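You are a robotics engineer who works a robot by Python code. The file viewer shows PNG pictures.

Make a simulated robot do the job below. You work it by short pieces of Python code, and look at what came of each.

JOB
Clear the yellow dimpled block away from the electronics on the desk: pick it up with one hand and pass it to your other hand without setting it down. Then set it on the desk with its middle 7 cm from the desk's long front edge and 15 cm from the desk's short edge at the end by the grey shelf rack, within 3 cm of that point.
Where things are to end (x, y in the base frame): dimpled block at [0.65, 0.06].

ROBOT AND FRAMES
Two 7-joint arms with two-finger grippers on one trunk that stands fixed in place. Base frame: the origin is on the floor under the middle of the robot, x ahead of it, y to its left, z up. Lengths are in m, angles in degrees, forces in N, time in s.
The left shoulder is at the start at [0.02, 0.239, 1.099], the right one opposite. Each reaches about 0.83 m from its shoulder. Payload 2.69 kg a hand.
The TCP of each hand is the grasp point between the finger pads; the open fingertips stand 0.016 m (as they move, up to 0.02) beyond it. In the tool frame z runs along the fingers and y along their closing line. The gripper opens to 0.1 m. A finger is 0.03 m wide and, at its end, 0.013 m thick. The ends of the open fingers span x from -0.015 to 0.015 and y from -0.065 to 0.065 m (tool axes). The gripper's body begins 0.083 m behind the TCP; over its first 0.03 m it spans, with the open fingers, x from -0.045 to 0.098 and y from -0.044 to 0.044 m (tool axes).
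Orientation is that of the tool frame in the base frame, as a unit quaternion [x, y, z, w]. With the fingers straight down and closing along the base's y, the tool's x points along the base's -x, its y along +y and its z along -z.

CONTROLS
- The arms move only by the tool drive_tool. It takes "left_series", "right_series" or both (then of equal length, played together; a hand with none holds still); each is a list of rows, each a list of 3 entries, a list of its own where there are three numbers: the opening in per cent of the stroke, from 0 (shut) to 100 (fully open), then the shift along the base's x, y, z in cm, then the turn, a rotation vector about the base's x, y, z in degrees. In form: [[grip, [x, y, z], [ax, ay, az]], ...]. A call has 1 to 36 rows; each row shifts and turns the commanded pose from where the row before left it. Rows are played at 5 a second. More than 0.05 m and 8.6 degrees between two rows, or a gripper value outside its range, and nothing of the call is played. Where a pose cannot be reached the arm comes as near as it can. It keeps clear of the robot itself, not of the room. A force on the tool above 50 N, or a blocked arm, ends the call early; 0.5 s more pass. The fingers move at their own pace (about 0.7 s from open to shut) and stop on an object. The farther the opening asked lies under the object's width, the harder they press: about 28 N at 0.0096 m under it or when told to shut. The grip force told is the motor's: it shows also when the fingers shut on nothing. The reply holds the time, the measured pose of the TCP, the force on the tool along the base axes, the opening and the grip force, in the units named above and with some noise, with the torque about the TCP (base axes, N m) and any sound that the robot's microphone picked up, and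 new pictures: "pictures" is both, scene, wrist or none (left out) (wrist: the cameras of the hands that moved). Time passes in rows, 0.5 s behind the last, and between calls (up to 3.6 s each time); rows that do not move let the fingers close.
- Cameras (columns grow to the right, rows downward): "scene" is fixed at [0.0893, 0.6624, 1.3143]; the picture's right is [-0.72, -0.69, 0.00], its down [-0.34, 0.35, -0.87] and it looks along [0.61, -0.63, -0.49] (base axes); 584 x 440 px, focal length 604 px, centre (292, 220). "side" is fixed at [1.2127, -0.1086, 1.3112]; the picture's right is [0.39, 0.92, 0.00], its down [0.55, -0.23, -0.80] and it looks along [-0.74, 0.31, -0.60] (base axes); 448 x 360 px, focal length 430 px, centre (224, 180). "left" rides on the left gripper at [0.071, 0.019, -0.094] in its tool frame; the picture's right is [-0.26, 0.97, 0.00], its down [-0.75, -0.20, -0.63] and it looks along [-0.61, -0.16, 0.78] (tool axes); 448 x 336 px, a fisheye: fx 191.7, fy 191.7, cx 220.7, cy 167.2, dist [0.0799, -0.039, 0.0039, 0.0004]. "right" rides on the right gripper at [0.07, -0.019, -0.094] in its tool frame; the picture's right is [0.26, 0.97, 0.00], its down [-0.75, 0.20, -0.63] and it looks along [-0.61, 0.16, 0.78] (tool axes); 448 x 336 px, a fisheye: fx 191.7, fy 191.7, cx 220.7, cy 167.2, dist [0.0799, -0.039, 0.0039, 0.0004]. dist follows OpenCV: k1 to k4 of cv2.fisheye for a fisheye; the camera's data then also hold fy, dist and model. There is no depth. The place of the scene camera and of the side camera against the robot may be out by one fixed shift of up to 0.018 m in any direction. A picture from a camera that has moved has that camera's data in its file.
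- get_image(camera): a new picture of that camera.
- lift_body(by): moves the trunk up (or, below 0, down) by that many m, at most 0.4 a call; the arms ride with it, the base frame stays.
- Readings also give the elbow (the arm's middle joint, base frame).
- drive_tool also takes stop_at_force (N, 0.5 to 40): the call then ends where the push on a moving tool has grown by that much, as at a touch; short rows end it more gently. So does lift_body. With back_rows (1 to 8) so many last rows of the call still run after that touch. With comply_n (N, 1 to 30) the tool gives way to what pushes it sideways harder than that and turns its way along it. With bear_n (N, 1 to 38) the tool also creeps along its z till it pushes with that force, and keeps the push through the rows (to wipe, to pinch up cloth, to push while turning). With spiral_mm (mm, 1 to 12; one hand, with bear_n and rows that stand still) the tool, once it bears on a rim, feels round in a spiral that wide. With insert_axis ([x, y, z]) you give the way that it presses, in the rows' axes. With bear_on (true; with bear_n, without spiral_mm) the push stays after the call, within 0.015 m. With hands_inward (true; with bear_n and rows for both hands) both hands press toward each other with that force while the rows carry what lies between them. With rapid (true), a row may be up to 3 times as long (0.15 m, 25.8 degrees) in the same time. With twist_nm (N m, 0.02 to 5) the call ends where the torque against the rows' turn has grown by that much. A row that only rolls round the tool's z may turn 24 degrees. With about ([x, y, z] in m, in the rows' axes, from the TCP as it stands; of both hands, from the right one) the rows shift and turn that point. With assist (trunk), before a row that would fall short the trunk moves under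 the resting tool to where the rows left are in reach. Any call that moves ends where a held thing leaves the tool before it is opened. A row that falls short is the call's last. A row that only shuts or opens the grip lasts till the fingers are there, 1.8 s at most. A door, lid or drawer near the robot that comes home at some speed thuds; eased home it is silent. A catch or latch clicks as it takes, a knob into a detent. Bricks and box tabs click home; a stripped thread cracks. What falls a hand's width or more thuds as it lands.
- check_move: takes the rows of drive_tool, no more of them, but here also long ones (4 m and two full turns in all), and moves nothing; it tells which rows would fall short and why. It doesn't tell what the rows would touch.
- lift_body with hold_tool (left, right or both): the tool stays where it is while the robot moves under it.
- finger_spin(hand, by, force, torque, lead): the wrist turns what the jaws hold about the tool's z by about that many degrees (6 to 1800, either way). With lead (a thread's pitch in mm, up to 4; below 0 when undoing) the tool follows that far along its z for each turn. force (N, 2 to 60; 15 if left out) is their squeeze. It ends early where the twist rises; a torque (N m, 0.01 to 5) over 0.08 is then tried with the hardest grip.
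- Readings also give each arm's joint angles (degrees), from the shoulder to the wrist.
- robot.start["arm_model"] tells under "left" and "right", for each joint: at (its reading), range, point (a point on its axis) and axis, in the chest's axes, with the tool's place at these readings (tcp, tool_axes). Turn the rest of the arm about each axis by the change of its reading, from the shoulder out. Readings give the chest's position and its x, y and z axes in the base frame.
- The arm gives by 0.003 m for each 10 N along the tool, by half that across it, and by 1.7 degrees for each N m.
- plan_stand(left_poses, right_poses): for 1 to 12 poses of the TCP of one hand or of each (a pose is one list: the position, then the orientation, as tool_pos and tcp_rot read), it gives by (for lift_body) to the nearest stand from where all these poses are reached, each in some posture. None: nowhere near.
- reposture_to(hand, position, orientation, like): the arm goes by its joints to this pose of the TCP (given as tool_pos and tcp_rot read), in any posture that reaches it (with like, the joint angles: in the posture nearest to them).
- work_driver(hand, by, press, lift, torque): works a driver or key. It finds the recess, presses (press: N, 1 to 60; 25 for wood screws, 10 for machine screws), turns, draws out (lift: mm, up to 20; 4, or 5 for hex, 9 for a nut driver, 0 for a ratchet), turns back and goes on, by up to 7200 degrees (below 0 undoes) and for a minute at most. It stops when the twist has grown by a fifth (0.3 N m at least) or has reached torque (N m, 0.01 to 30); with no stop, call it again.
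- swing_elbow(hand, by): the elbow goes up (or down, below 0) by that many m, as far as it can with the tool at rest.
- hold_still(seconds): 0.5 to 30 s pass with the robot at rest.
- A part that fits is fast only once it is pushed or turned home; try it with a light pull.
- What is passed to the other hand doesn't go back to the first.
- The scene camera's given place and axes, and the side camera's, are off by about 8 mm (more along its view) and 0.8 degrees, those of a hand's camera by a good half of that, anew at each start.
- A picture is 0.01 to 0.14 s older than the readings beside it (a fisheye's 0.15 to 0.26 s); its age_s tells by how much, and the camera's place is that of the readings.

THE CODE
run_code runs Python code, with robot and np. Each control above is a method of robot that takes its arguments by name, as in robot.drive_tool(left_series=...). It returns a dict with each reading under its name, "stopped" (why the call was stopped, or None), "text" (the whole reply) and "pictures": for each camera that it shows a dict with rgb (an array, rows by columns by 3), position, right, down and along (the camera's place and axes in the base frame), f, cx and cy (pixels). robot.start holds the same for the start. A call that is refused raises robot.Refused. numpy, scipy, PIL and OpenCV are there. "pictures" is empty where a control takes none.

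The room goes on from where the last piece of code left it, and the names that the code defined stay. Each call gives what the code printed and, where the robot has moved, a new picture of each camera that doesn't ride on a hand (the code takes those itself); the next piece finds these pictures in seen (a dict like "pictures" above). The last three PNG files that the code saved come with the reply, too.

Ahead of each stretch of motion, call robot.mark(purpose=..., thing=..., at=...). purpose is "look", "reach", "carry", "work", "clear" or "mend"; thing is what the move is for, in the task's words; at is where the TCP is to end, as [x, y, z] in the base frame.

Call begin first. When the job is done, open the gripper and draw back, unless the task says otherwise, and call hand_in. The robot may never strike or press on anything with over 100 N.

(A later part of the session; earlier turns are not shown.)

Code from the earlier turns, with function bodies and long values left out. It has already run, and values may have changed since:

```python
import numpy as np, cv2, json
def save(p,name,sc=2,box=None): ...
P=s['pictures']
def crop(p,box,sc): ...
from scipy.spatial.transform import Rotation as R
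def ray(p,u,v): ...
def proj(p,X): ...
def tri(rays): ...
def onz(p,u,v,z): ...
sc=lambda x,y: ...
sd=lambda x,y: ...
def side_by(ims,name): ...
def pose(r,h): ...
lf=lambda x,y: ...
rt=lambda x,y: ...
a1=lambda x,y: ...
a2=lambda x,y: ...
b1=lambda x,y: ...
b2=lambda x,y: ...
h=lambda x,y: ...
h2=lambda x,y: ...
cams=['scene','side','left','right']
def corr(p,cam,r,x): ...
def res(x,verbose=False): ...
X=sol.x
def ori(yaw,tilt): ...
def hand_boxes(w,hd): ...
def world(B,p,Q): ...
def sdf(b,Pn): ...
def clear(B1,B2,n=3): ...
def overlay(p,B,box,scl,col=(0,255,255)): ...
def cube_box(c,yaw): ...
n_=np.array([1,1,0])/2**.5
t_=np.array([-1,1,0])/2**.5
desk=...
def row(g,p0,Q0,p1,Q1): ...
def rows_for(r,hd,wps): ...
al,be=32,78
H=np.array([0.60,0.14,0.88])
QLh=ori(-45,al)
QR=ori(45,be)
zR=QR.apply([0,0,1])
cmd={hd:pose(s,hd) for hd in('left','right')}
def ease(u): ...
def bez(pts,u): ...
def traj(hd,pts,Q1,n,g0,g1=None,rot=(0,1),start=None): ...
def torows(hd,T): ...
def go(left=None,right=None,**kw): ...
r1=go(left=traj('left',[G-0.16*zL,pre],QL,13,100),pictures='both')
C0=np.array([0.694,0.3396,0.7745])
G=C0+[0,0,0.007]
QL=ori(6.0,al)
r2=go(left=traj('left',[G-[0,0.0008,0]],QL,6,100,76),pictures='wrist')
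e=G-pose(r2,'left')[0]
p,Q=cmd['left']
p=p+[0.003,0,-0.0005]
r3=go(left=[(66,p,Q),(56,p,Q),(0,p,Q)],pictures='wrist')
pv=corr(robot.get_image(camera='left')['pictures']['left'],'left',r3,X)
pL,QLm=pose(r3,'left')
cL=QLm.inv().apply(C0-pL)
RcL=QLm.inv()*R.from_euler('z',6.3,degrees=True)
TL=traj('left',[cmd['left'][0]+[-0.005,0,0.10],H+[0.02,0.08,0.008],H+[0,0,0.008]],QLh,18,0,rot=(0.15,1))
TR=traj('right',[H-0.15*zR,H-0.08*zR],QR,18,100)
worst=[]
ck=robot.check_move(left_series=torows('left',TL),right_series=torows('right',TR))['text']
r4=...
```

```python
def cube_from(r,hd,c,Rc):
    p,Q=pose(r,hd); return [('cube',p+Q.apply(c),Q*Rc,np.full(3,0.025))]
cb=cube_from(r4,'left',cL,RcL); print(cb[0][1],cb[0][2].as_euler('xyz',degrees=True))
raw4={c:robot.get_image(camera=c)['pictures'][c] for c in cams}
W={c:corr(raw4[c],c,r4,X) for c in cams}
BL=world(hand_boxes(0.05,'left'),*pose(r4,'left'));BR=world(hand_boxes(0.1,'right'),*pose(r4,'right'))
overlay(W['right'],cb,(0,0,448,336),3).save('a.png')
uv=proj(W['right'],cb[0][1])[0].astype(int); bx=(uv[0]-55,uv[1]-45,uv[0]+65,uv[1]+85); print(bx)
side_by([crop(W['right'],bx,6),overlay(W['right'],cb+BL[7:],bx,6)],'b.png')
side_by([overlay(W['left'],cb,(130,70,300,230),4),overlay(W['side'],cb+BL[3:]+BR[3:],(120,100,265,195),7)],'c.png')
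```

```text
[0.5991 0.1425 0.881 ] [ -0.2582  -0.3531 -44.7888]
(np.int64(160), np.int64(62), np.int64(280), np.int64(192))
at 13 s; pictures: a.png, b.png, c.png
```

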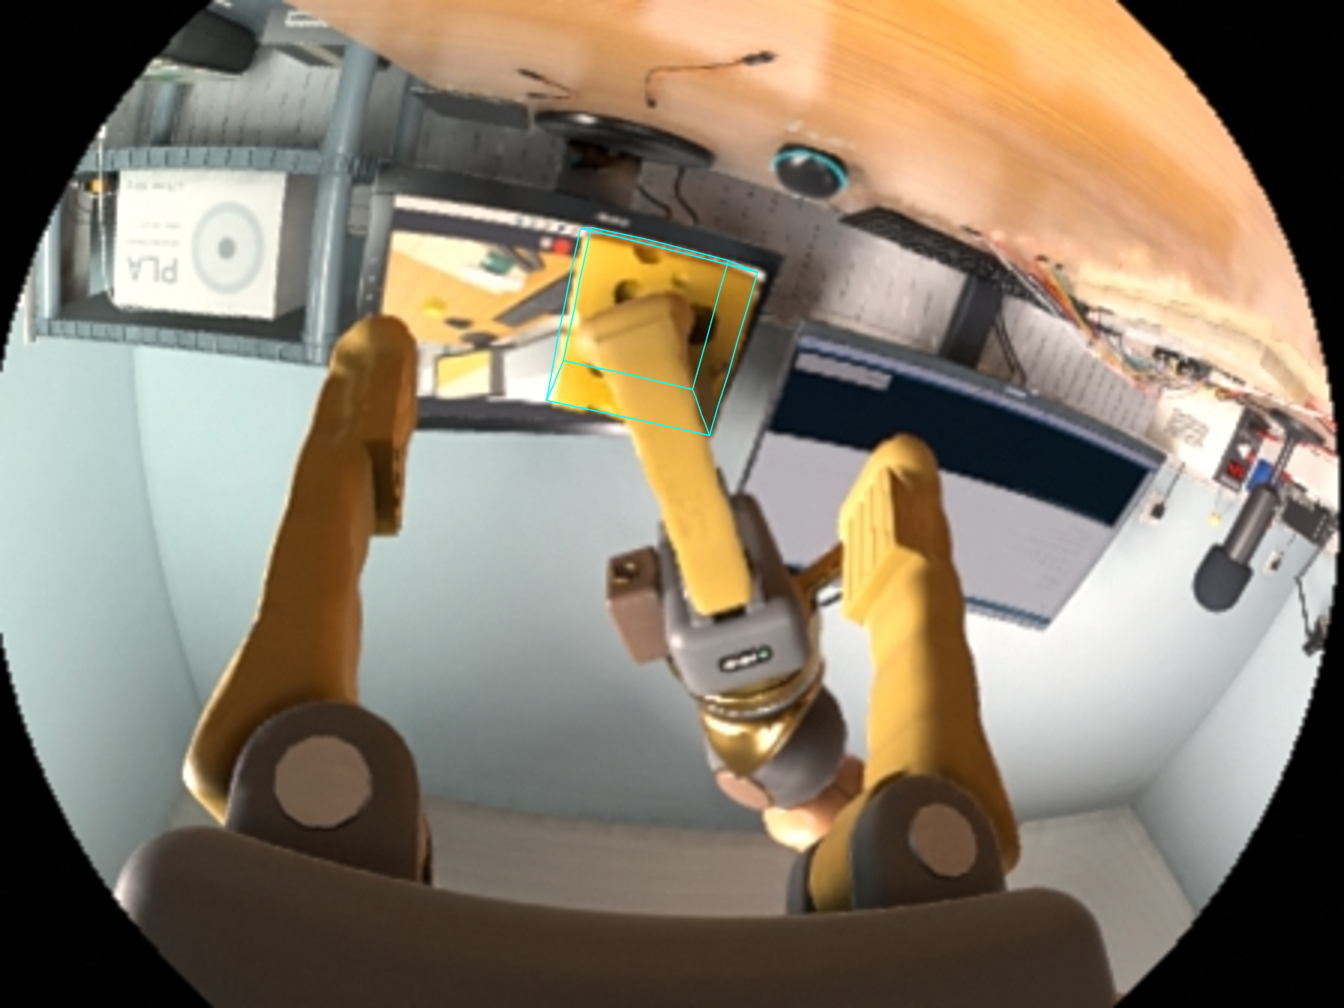

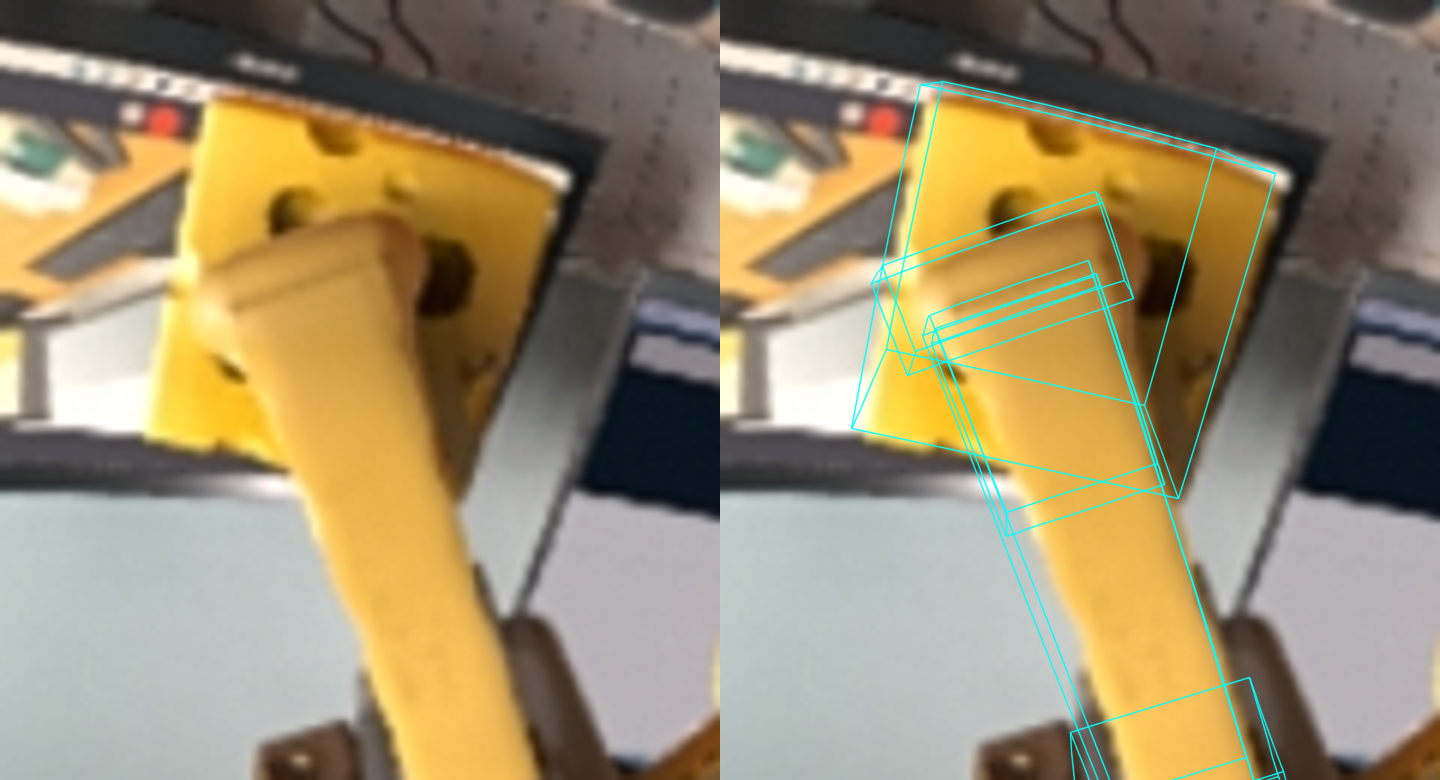

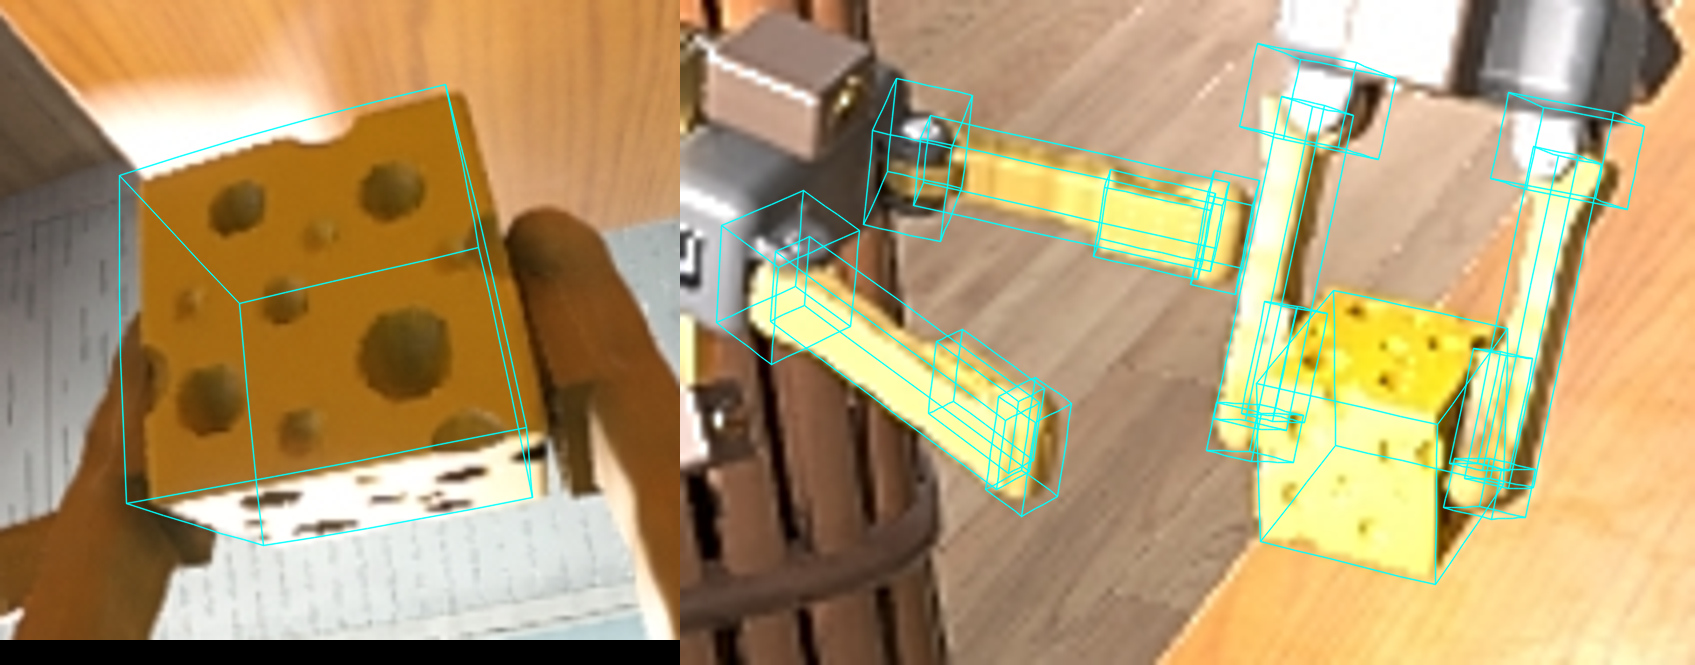

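```python
Cc=cb[0][1]; GR=Cc+0.002*n_+[0,0,0.0003]
print(clear(BL,world(hand_boxes(0.05,'right'),GR,QR),4))
cmd['right']=(pose(r4,'right')[0],cmd['right'][1])
TR=traj('right',[GR],QR,7,100,76)
ck=robot.check_move(right_series=torows('right',TR))['text'];print(ck)
if 'every row' in ck:
    robot.mark(purpose='reach',thing='yellow dimpled block',at=[float(v) for v in GR])
    r5=go(right=TR,pictures='wrist')
    cb=cube_from(r5,'left',cL,RcL); p,Q=pose(r5,'right'); print('cube in right tool',Q.inv().apply(cb[0][1]-p))
    W={c:corr(robot.get_image(camera=c)['pictures'][c],c,r5,X) for c in cams}
    overlay(W['right'],cb,(60,40,380,290),4).save('a.png')
    side_by([crop(W['left'],(60,40,330,260),3),crop(W['side'],(150,100,265,195),7)],'b.png')
```

```text
[(0.0042, 'tip-', 'shank-'), (0.0055, 'tip+', 'tip-'), (0.0066, 'tip-', 'pad-'), (0.0075, 'shank-', 'shank+')]
every row is in reach
right err [ 0.0011 -0.0008  0.0012] [-0.08  0.08 -0.11]
time_s: 14.3
left_tool_pos: [0.6001, 0.1415, 0.8894]
left_tcp_rot: [0.365, 0.888, -0.11, 0.258]
left_ft_force: [0.3, 0.3, -1.1]
left_ft_torque: [0.03, 0.02, 0.04]
left_opening: 0.0499
left_grip_force: 27.8
left_joint angles: [125.1, 16.8, 23.0, 88.7, -11.8, -17.0, -39.8]
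left_elbow: [0.2926, 0.321, 1.2563]
right_tool_pos: [0.6016, 0.1431, 0.8825]
right_tcp_rot: [-0.297, 0.719, 0.24, 0.581]
right_ft_force: [0.4, -0.3, -1.1]
right_ft_torque: [-0.01, -0.02, 0.01]
right_opening: 0.0759
right_grip_force: 0.1
right_joint angles: [105.8, -12.4, 29.6, 79.6, -24.5, 43.7, -13.1]
right_elbow: [0.3289, -0.1544, 1.1617]
right joints allow a turn about the tool's z of: [360.0, -20.0]
trunk travel left (down, up): [-0.325, 0.365]
chest position: [0.0209, 0.0008, 1.0988]
chest axes: [[0.9998, 0.0, -0.0175], [0.0, 1.0, 0.0], [0.0175, 0.0, 0.9998]]
cube in right tool [ 0.002   0.0012 -0.0019]
at 14 s; pictures: scene, side, a.png, b.png
```

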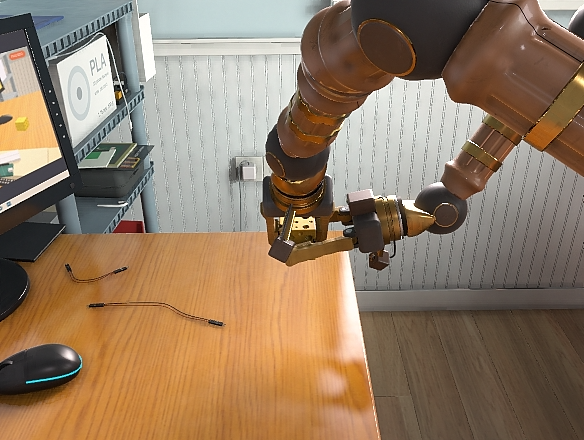

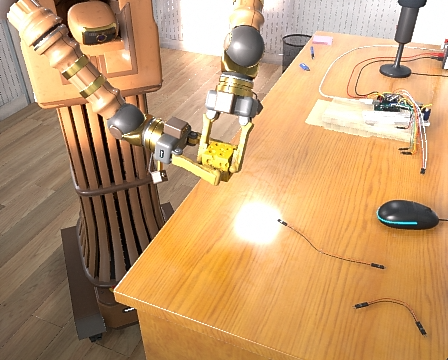

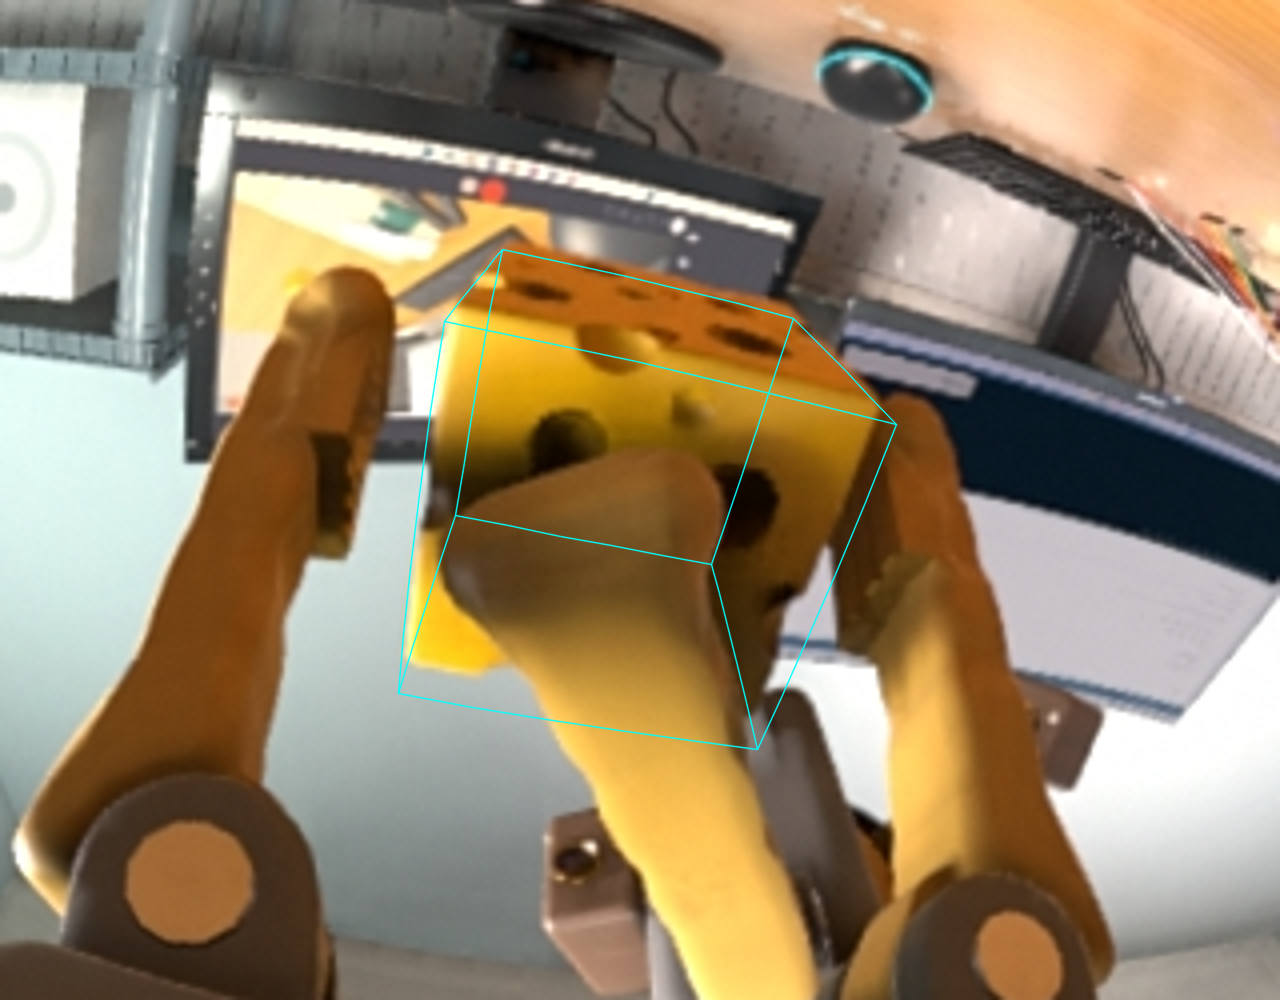

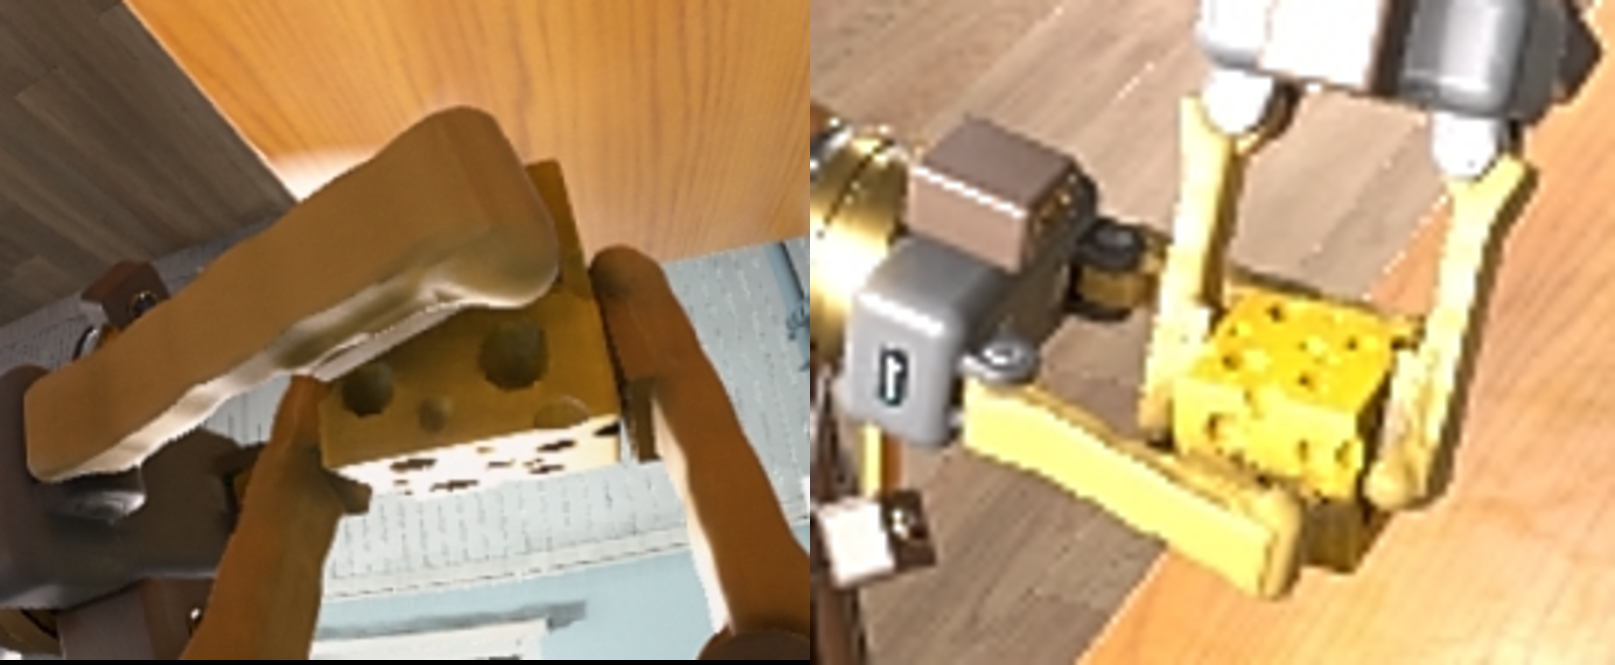

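```python
p,Q=cmd['right']
r6=go(right=[(0,p,Q)],pictures='wrist')
W={c:corr(robot.get_image(camera=c)['pictures'][c],c,r6,X) for c in cams}
crop(W['right'],(60,40,380,290),4).save('a.png')
side_by([crop(W['left'],(60,40,330,260),3),crop(W['side'],(150,100,265,195),7)],'b.png')
```

```text
right err [ 0.0009 -0.0006  0.0014] [-0.07 -0.   -0.29]
time_s: 15.7
left_tool_pos: [0.6, 0.1415, 0.8891]
left_tcp_rot: [0.365, 0.887, -0.11, 0.258]
left_ft_force: [0.7, 0.1, -1.2]
left_mean force: [-0.17, -0.25, -0.36]
left_ft_torque: [0.03, -0.05, -0.05]
left_opening: 0.0499
left_grip_force: 28.0
left_joint angles: [125.0, 16.8, 23.0, 88.7, -11.8, -16.9, -39.9]
left_elbow: [0.2926, 0.321, 1.2563]
right_tool_pos: [0.6014, 0.1433, 0.8827]
right_tcp_rot: [-0.296, 0.719, 0.239, 0.582]
right_ft_force: [0.0, 0.8, 1.0]
right_mean force: [0.03, -0.32, 0.19]
right_ft_torque: [0.02, 0.04, 0.06]
right_opening: 0.05
right_grip_force: 27.7
right_joint angles: [106.0, -12.6, 29.5, 79.7, -24.0, 43.7, -13.3]
right_elbow: [0.3259, -0.1523, 1.1582]
right joints allow a turn about the tool's z of: [360.0, -20.0]
trunk travel left (down, up): [-0.325, 0.365]
chest position: [0.0209, 0.0008, 1.0988]
chest axes: [[0.9998, 0.0, -0.0175], [0.0, 1.0, 0.0], [0.0175, 0.0, 0.9998]]
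at 16 s; pictures: scene, side, a.png, b.png
```

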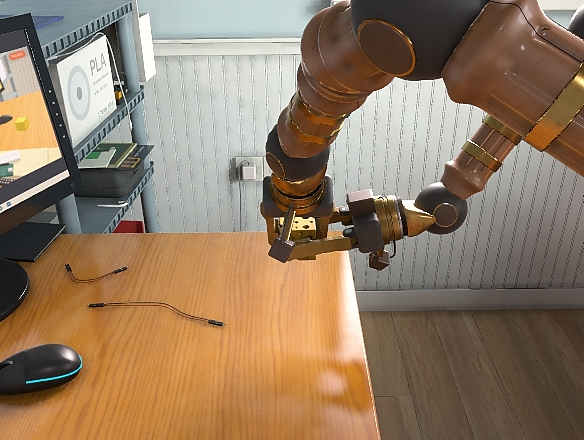

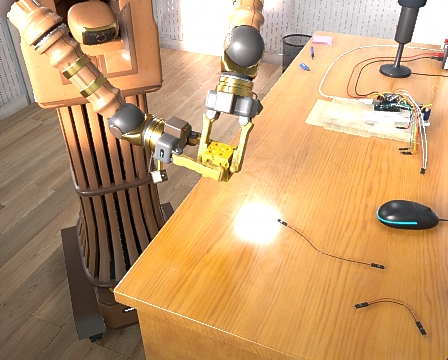

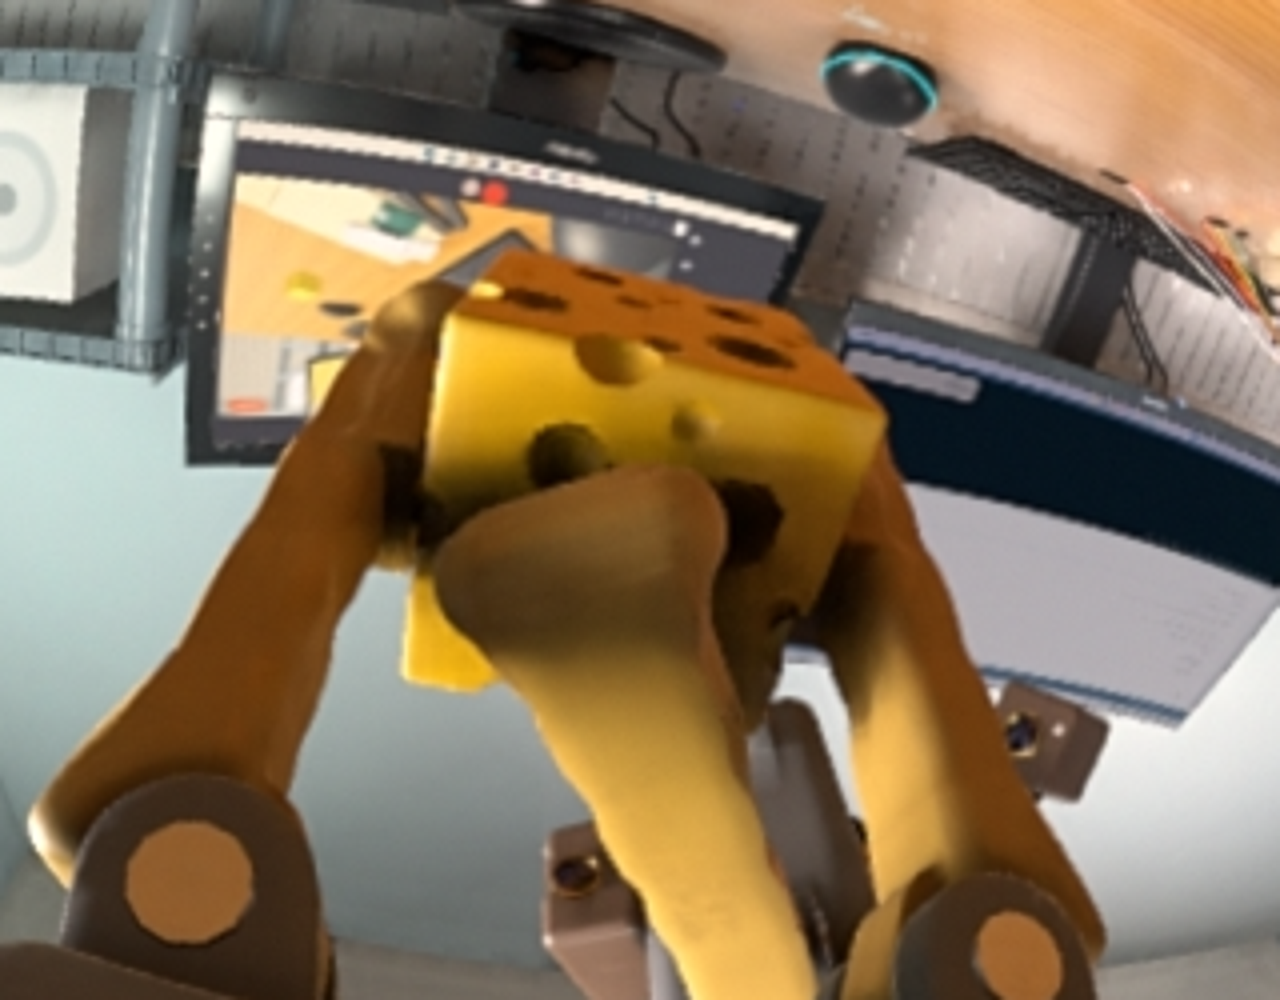

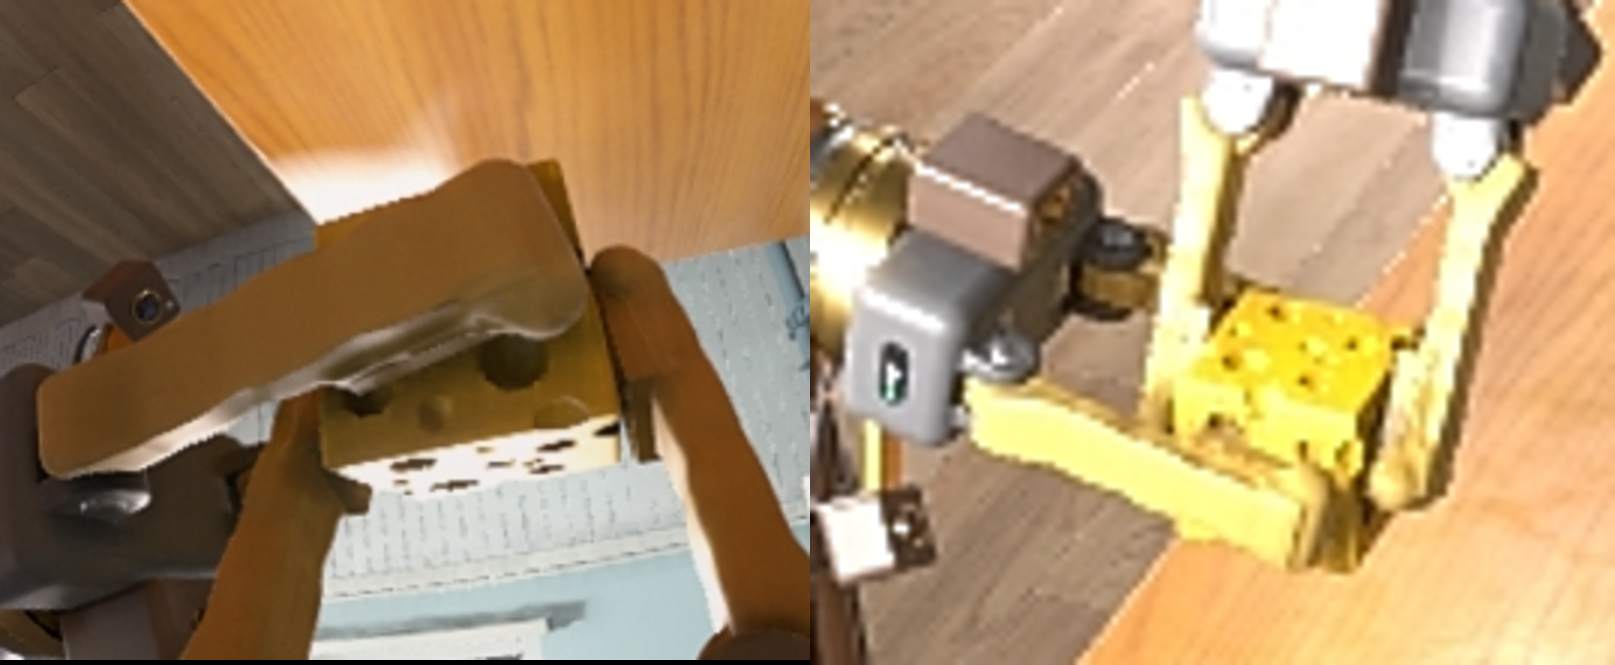

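```python
cb=cube_from(r6,'left',cL,RcL); pR,QRm=pose(r6,'right'); cR=QRm.inv().apply(cb[0][1]-pR); cR[1]=0; RcR=QRm.inv()*cb[0][2]
p,Q=cmd['left']; off=pose(r6,'left')[0]-p
end=p+0.085*t_+[0,0,0.11]
TL=[(68,p,Q)]+traj('left',[p+0.008*t_+[0,0,0.04],p+0.02*t_+[0,0,0.08],end],Q,9,68)
BR=world(hand_boxes(0.05,'right'),pR,QRm)
cl=[clear(world(hand_boxes(0.068,'left'),a[1]+off,a[2]),BR+cb,1)[0] for a in TL]; print(cl)
ck=robot.check_move(left_series=torows('left',TL))['text'];print(ck)
if 'every row' in ck and min(c[0] for c in cl)>0.003:
    robot.mark(purpose='clear',thing='yellow dimpled block',at=[float(v) for v in end])
    r7=go(left=TL,pictures='wrist')
    W={c:corr(robot.get_image(camera=c)['pictures'][c],c,r7,X) for c in cams}
    cb=cube_from(r7,'right',cR,RcR)
    overlay(W['right'],cb,(60,40,380,290),3).save('a.png')
    overlay(W['left'],cb+cube_box([0.65,0.06,0.7745],45),(0,0,448,336),3).save('b.png')
```

```text
[(0.0051, 'tip-', 'shank-'), (0.0054, 'pad+', 'cube'), (0.0065, 'pad+', 'cube'), (0.0086, 'pad+', 'cube'), (0.0085, 'tip-', 'knuckle+'), (0.019, 'shank-', 'body'), (0.0212, 'tip-', 'body'), (0.0354, 'tip-', 'body'), (0.0485, 'tip-', 'body'), (0.0535, 'tip-', 'body')]
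every row is in reach
left err [-0.0014  0.0001  0.0014] [-0.54 -0.06  0.21]
time_s: 18.4
left_tool_pos: [0.5385, 0.2002, 0.9994]
left_tcp_rot: [0.365, 0.888, -0.109, 0.257]
left_ft_force: [0.1, -0.2, -0.1]
left_ft_torque: [0.02, 0.01, 0.01]
left_opening: 0.0678
left_grip_force: 0.0
left_joint angles: [147.6, 25.7, 16.6, 103.3, -13.5, -25.5, -39.1]
left_elbow: [0.2025, 0.3715, 1.3303]
right_tool_pos: [0.6014, 0.1431, 0.8823]
right_tcp_rot: [-0.297, 0.718, 0.24, 0.582]
right_ft_force: [0.1, 0.6, -0.2]
right_ft_torque: [-0.02, 0.01, 0.02]
right_opening: 0.05
right_grip_force: 28.2
right_joint angles: [105.9, -12.6, 29.4, 79.6, -24.0, 43.8, -13.4]
right_elbow: [0.3282, -0.1583, 1.1593]
left joints allow a turn about the tool's z of: [170.0, -270.0]
trunk travel left (down, up): [-0.325, 0.365]
chest position: [0.0208, 0.0008, 1.0988]
chest axes: [[0.9998, 0.0, -0.0173], [0.0, 1.0, -0.0001], [0.0173, 0.0001, 0.9998]]
at 18 s; pictures: scene, side, a.png, b.png
```

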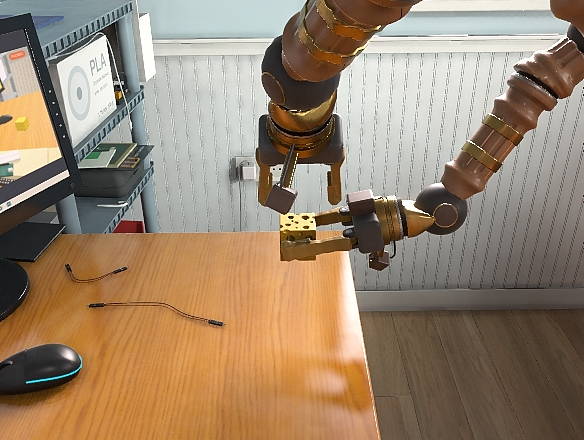

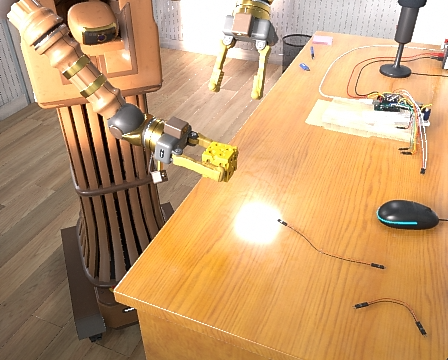

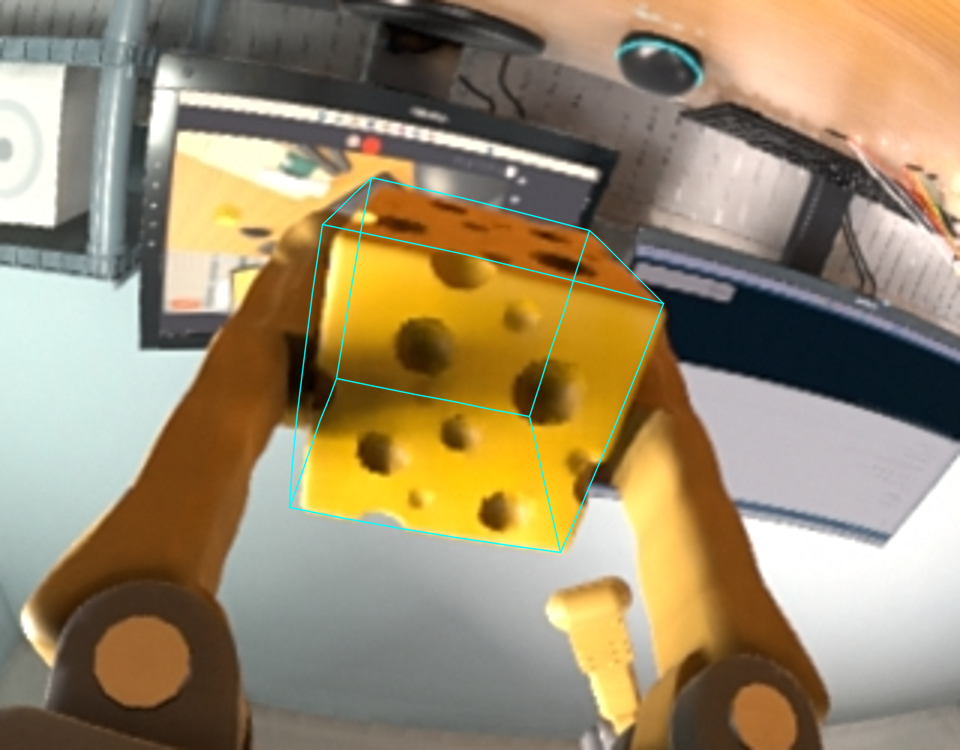

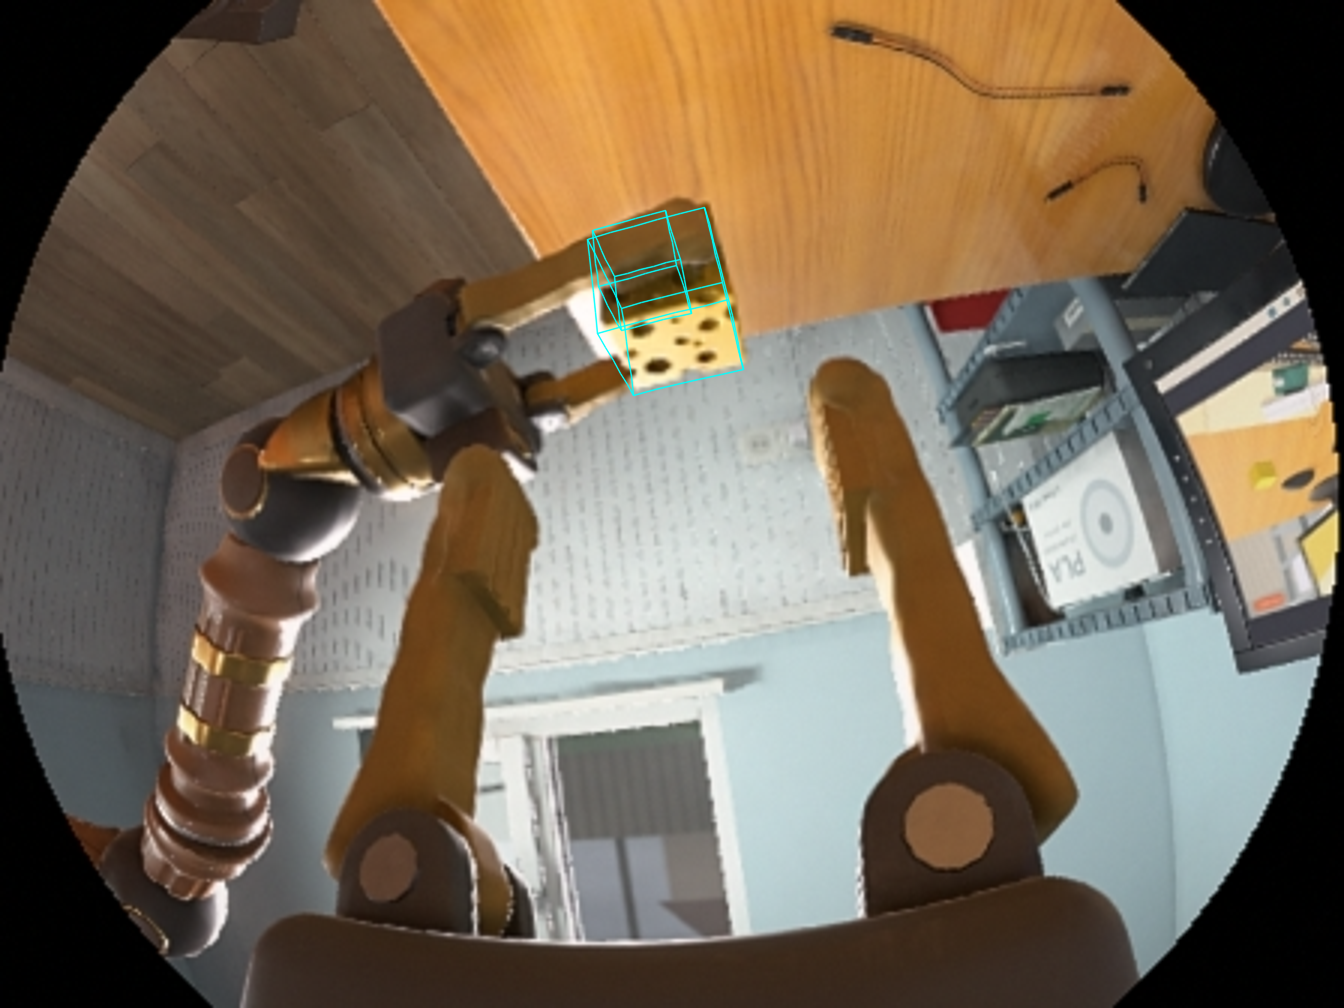

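```python
print(cb[0][2].as_euler('xyz',degrees=True))
goal=np.array([0.65,0.06,0.7748]); PT=goal-QR.apply(cR)
cmd['right']=(pose(r7,'right')[0],cmd['right'][1])
TR=traj('right',[PT+[0,0,0.085],PT+[0,0,0.012]],QR,9,0)
cl=[clear(world(hand_boxes(0.05,'right')[:3],a[1],a[2]),desk,1)[0] for a in TR+[(0,PT,QR)]]; print(cl)
ck=robot.check_move(right_series=torows('right',TR+[(0,PT-[0,0,0.008],QR)]))['text'];print(ck)
if 'every row' in ck and min(c[0] for c in cl)>0.012:
    robot.mark(purpose='carry',thing='yellow dimpled block',at=[float(v) for v in PT])
    r8=go(right=TR)
    pm=pose(r8,'right')[0]; e=PT-pm
    if not r8['stopped'] and np.linalg.norm(e[:2])<0.007:
        p,Q=cmd['right']; d=e+[0,0,-0.006]
        r9=go(right=[(0,p+d*[min(1,i/2),min(1,i/2),i/5],Q) for i in range(1,6)],stop_at_force=3,pictures='wrist')
        W={c:corr(robot.get_image(camera=c)['pictures'][c],c,r9,X) for c in cams}
        cb=cube_from(r9,'right',cR,RcR); print(cb[0][1],cb[0][2].as_euler('xyz',degrees=True))
        side_by([crop(W['left'],(130,40,280,150),5),crop(W['side'],(120,180,230,270),6),crop(W['scene'],(270,230,410,330),5)],'a.png')
```

```text
[ -0.1734  -0.3953 -44.6483]
[(0.0493, 'cam', 'desk'), (0.046, 'cam', 'desk'), (0.0401, 'cam', 'desk'), (0.0325, 'cam', 'desk'), (0.027, 'cam', 'desk'), (0.0255, 'cam', 'desk'), (0.023, 'cam', 'desk'), (0.0208, 'cam', 'desk'), (0.0199, 'cam', 'desk'), (0.0174, 'body', 'desk')]
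every row is in reach
right err [ 0.001   0.0011 -0.002 ] [-0.13  0.09  0.33]
time_s: 21.3
left_tool_pos: [0.5387, 0.2001, 0.9992]
left_tcp_rot: [0.365, 0.888, -0.108, 0.256]
left_ft_force: [-0.7, 0.5, 1.0]
left_ft_torque: [-0.03, -0.02, 0.0]
left_opening: 0.0678
left_grip_force: 0.1
left_joint angles: [147.6, 25.7, 16.6, 103.2, -13.5, -25.6, -39.1]
left_elbow: [0.2025, 0.3715, 1.3303]
right_tool_pos: [0.6526, 0.0627, 0.7868]
right_tcp_rot: [-0.3, 0.718, 0.242, 0.58]
right_ft_force: [0.0, -0.7, 0.6]
right_ft_torque: [0.0, -0.02, 0.01]
right_opening: 0.05
right_grip_force: 28.0
right_joint angles: [88.7, -4.7, 25.2, 60.8, -48.4, 41.7, 1.0]
right_elbow: [0.3377, -0.1982, 1.0632]
right joints allow a turn about the tool's z of: [190.0, -110.0]
trunk travel left (down, up): [-0.325, 0.365]
chest position: [0.0208, 0.0008, 1.0988]
chest axes: [[0.9998, 0.0, -0.0174], [0.0, 1.0, -0.0001], [0.0174, 0.0001, 0.9998]]
right err [ 0.0008 -0.0012  0.0019] [0.15 0.03 0.24]
time_s: 23.0
left_tool_pos: [0.5383, 0.2003, 0.9989]
left_tcp_rot: [0.365, 0.888, -0.108, 0.256]
left_ft_force: [-0.7, 0.2, -0.2]
left_ft_torque: [0.01, 0.02, 0.0]
left_opening: 0.0678
left_grip_force: 0.1
left_joint angles: [147.5, 25.7, 16.6, 103.3, -13.5, -25.5, -39.1]
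left_elbow: [0.2025, 0.3715, 1.3303]
right_tool_pos: [0.6515, 0.0594, 0.7747]
right_tcp_rot: [-0.298, 0.717, 0.243, 0.581]
right_ft_force: [-0.2, 0.1, 1.5]
right_ft_torque: [0.03, 0.02, 0.01]
right_opening: 0.05
right_grip_force: 27.8
right_joint angles: [86.2, -5.1, 24.9, 57.9, -49.6, 42.0, 2.2]
right_elbow: [0.3404, -0.1987, 1.0521]
right joints allow a turn about the tool's z of: [180.0, -110.0]
trunk travel left (down, up): [-0.325, 0.365]
chest position: [0.0206, 0.0008, 1.0988]
chest axes: [[0.9999, 0.0, -0.0172], [0.0, 1.0, 0.0], [0.0172, 0.0, 0.9999]]
stopped in row 5 (right hand): the force on the tool changed by as much as was asked; the commanded pose now lies on the row's line, as far along as the tool got
[0.6499 0.0578 0.7727] [ -0.1127  -0.2093 -44.3047]
at 23 s; pictures: scene, side
```

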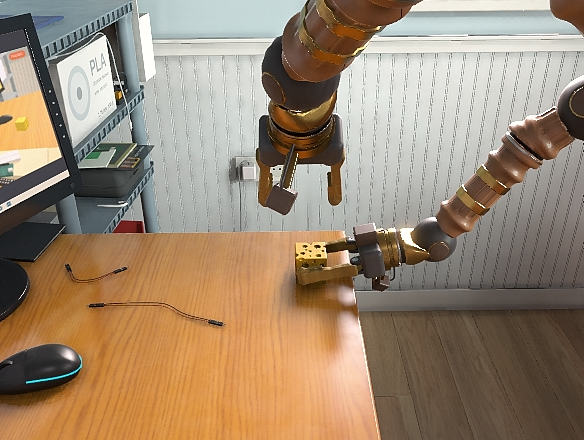

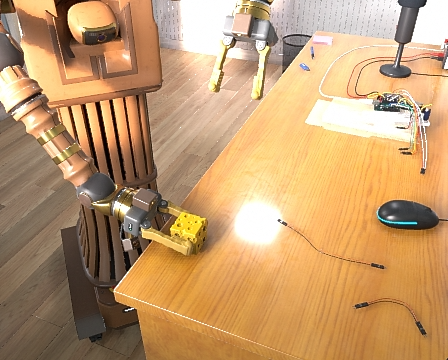

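```python
p,Q=cmd['right']; end=p-0.11*n_+[0,0,0.08]
TR=[(90,p,Q)]+traj('right',[p-0.06*n_+[0,0,0.025],end],Q,8,90,100)
cl=[clear(world(hand_boxes(0.09,'right'),a[1],a[2]),desk+cb,1)[0] for a in TR]; print(cl)
ck=robot.check_move(right_series=torows('right',TR))['text'];print(ck)
if 'every row' in ck:
    robot.mark(purpose='clear',thing='yellow dimpled block',at=[float(v) for v in end])
    r10=go(right=TR,pictures='wrist')
    W={c:corr(robot.get_image(camera=c)['pictures'][c],c,r10,X) for c in cams}
    gb=cube_box([0.65,0.06,0.7745],45)
    side_by([overlay(W['left'],gb,(150,40,280,150),4),overlay(W['side'],gb,(105,190,230,310),4),overlay(W['scene'],gb,(270,215,380,310),5)],'f1.png')
    side_by([crop(P['side'],(0,0,448,360),2),crop(W['side'],(0,0,448,360),2)],'f2.png')
```

```text
[(0.0056, 'tip-', 'desk'), (0.0076, 'tip-', 'desk'), (0.0136, 'tip-', 'desk'), (0.0185, 'pad-', 'cube'), (0.027, 'tip-', 'cube'), (0.0436, 'tip-', 'cube'), (0.0622, 'tip-', 'cube'), (0.0762, 'tip-', 'cube'), (0.0812, 'tip-', 'cube')]
every row is in reach
right err [-0.0014  0.001  -0.0001] [-0.04  0.06 -0.18]
time_s: 26.4
left_tool_pos: [0.5384, 0.2003, 0.9989]
left_tcp_rot: [0.365, 0.888, -0.108, 0.256]
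left_ft_force: [1.1, -0.1, 0.2]
left_ft_torque: [0.03, -0.01, 0.01]
left_opening: 0.0678
left_grip_force: 0.1
left_joint angles: [147.6, 25.7, 16.6, 103.3, -13.5, -25.5, -39.1]
left_elbow: [0.2025, 0.3715, 1.3303]
right_tool_pos: [0.5723, -0.0174, 0.8546]
right_tcp_rot: [-0.297, 0.718, 0.242, 0.581]
right_ft_force: [-0.9, 0.1, -0.4]
right_ft_torque: [-0.02, 0.01, 0.02]
right_opening: 0.0994
right_grip_force: 0.1
right_joint angles: [107.7, 8.0, 21.9, 99.2, -43.5, 55.2, -11.1]
right_elbow: [0.3347, -0.2752, 1.1714]
right joints allow a turn about the tool's z of: [360.0, -100.0]
trunk travel left (down, up): [-0.325, 0.365]
chest position: [0.0208, 0.0008, 1.0988]
chest axes: [[0.9998, 0.0, -0.0173], [0.0, 1.0, 0.0], [0.0173, 0.0, 0.9998]]
at 26 s; pictures: scene, side, f1.png, f2.png
```

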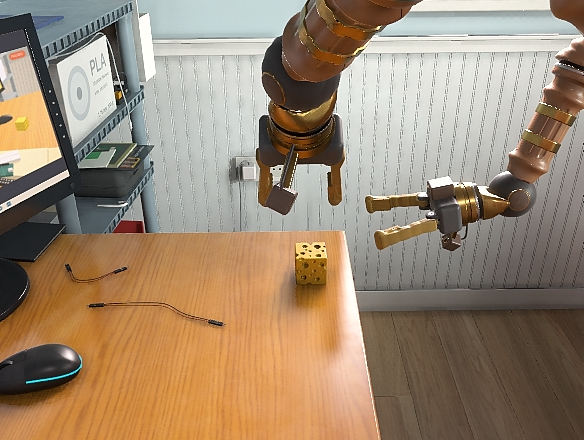

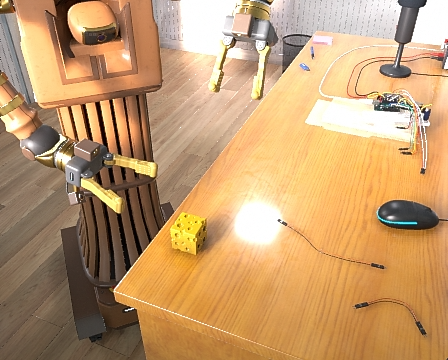

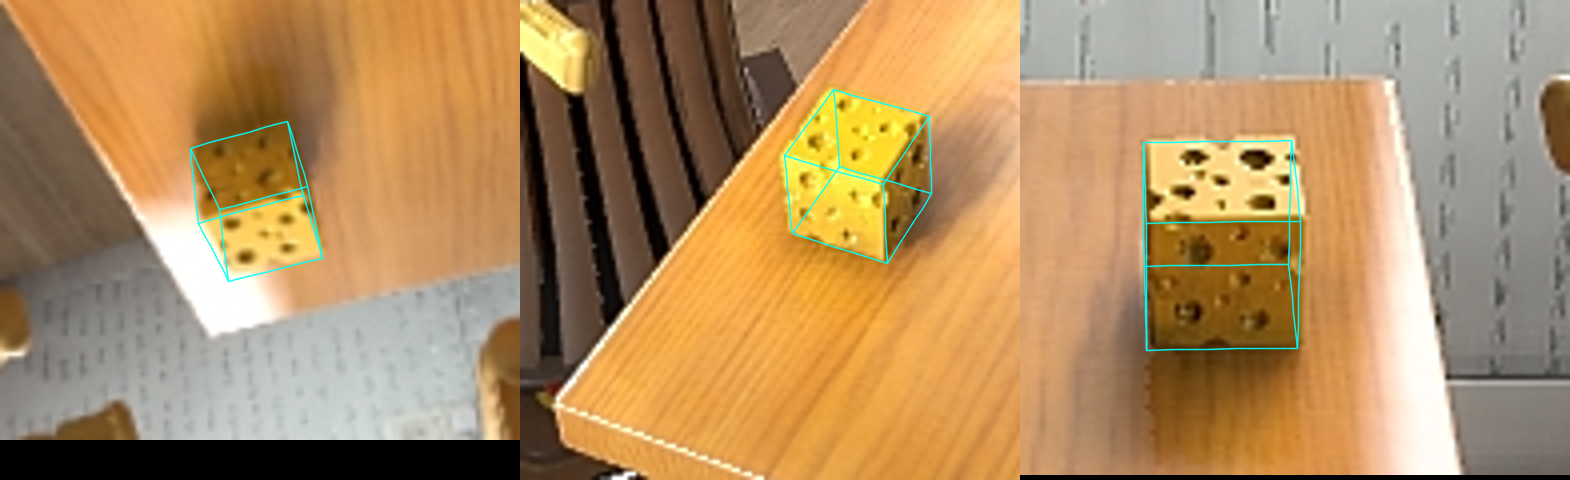

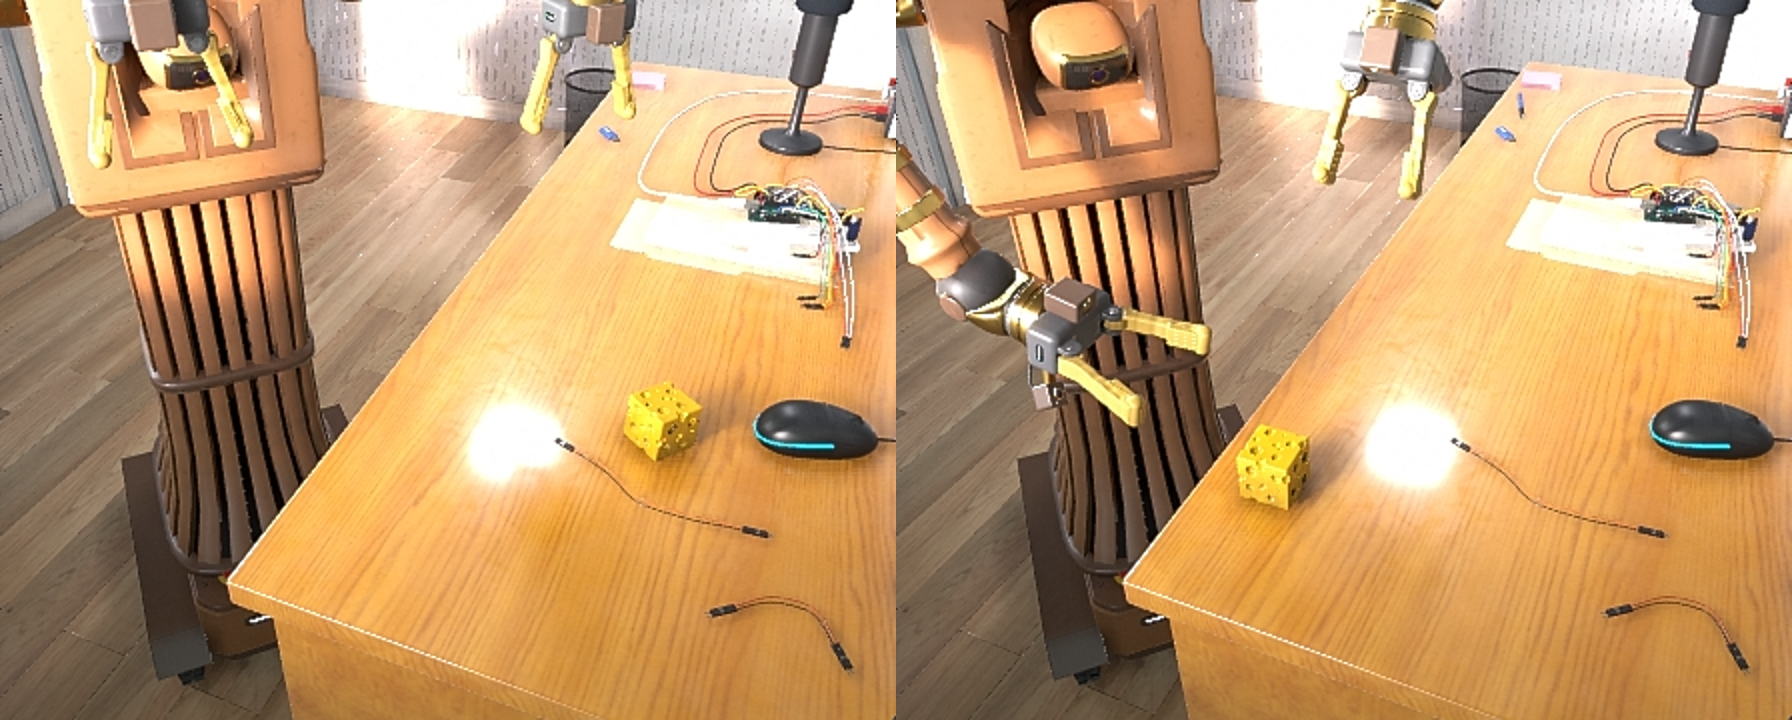

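Request:
hand_in()

```text
Handed in.
```

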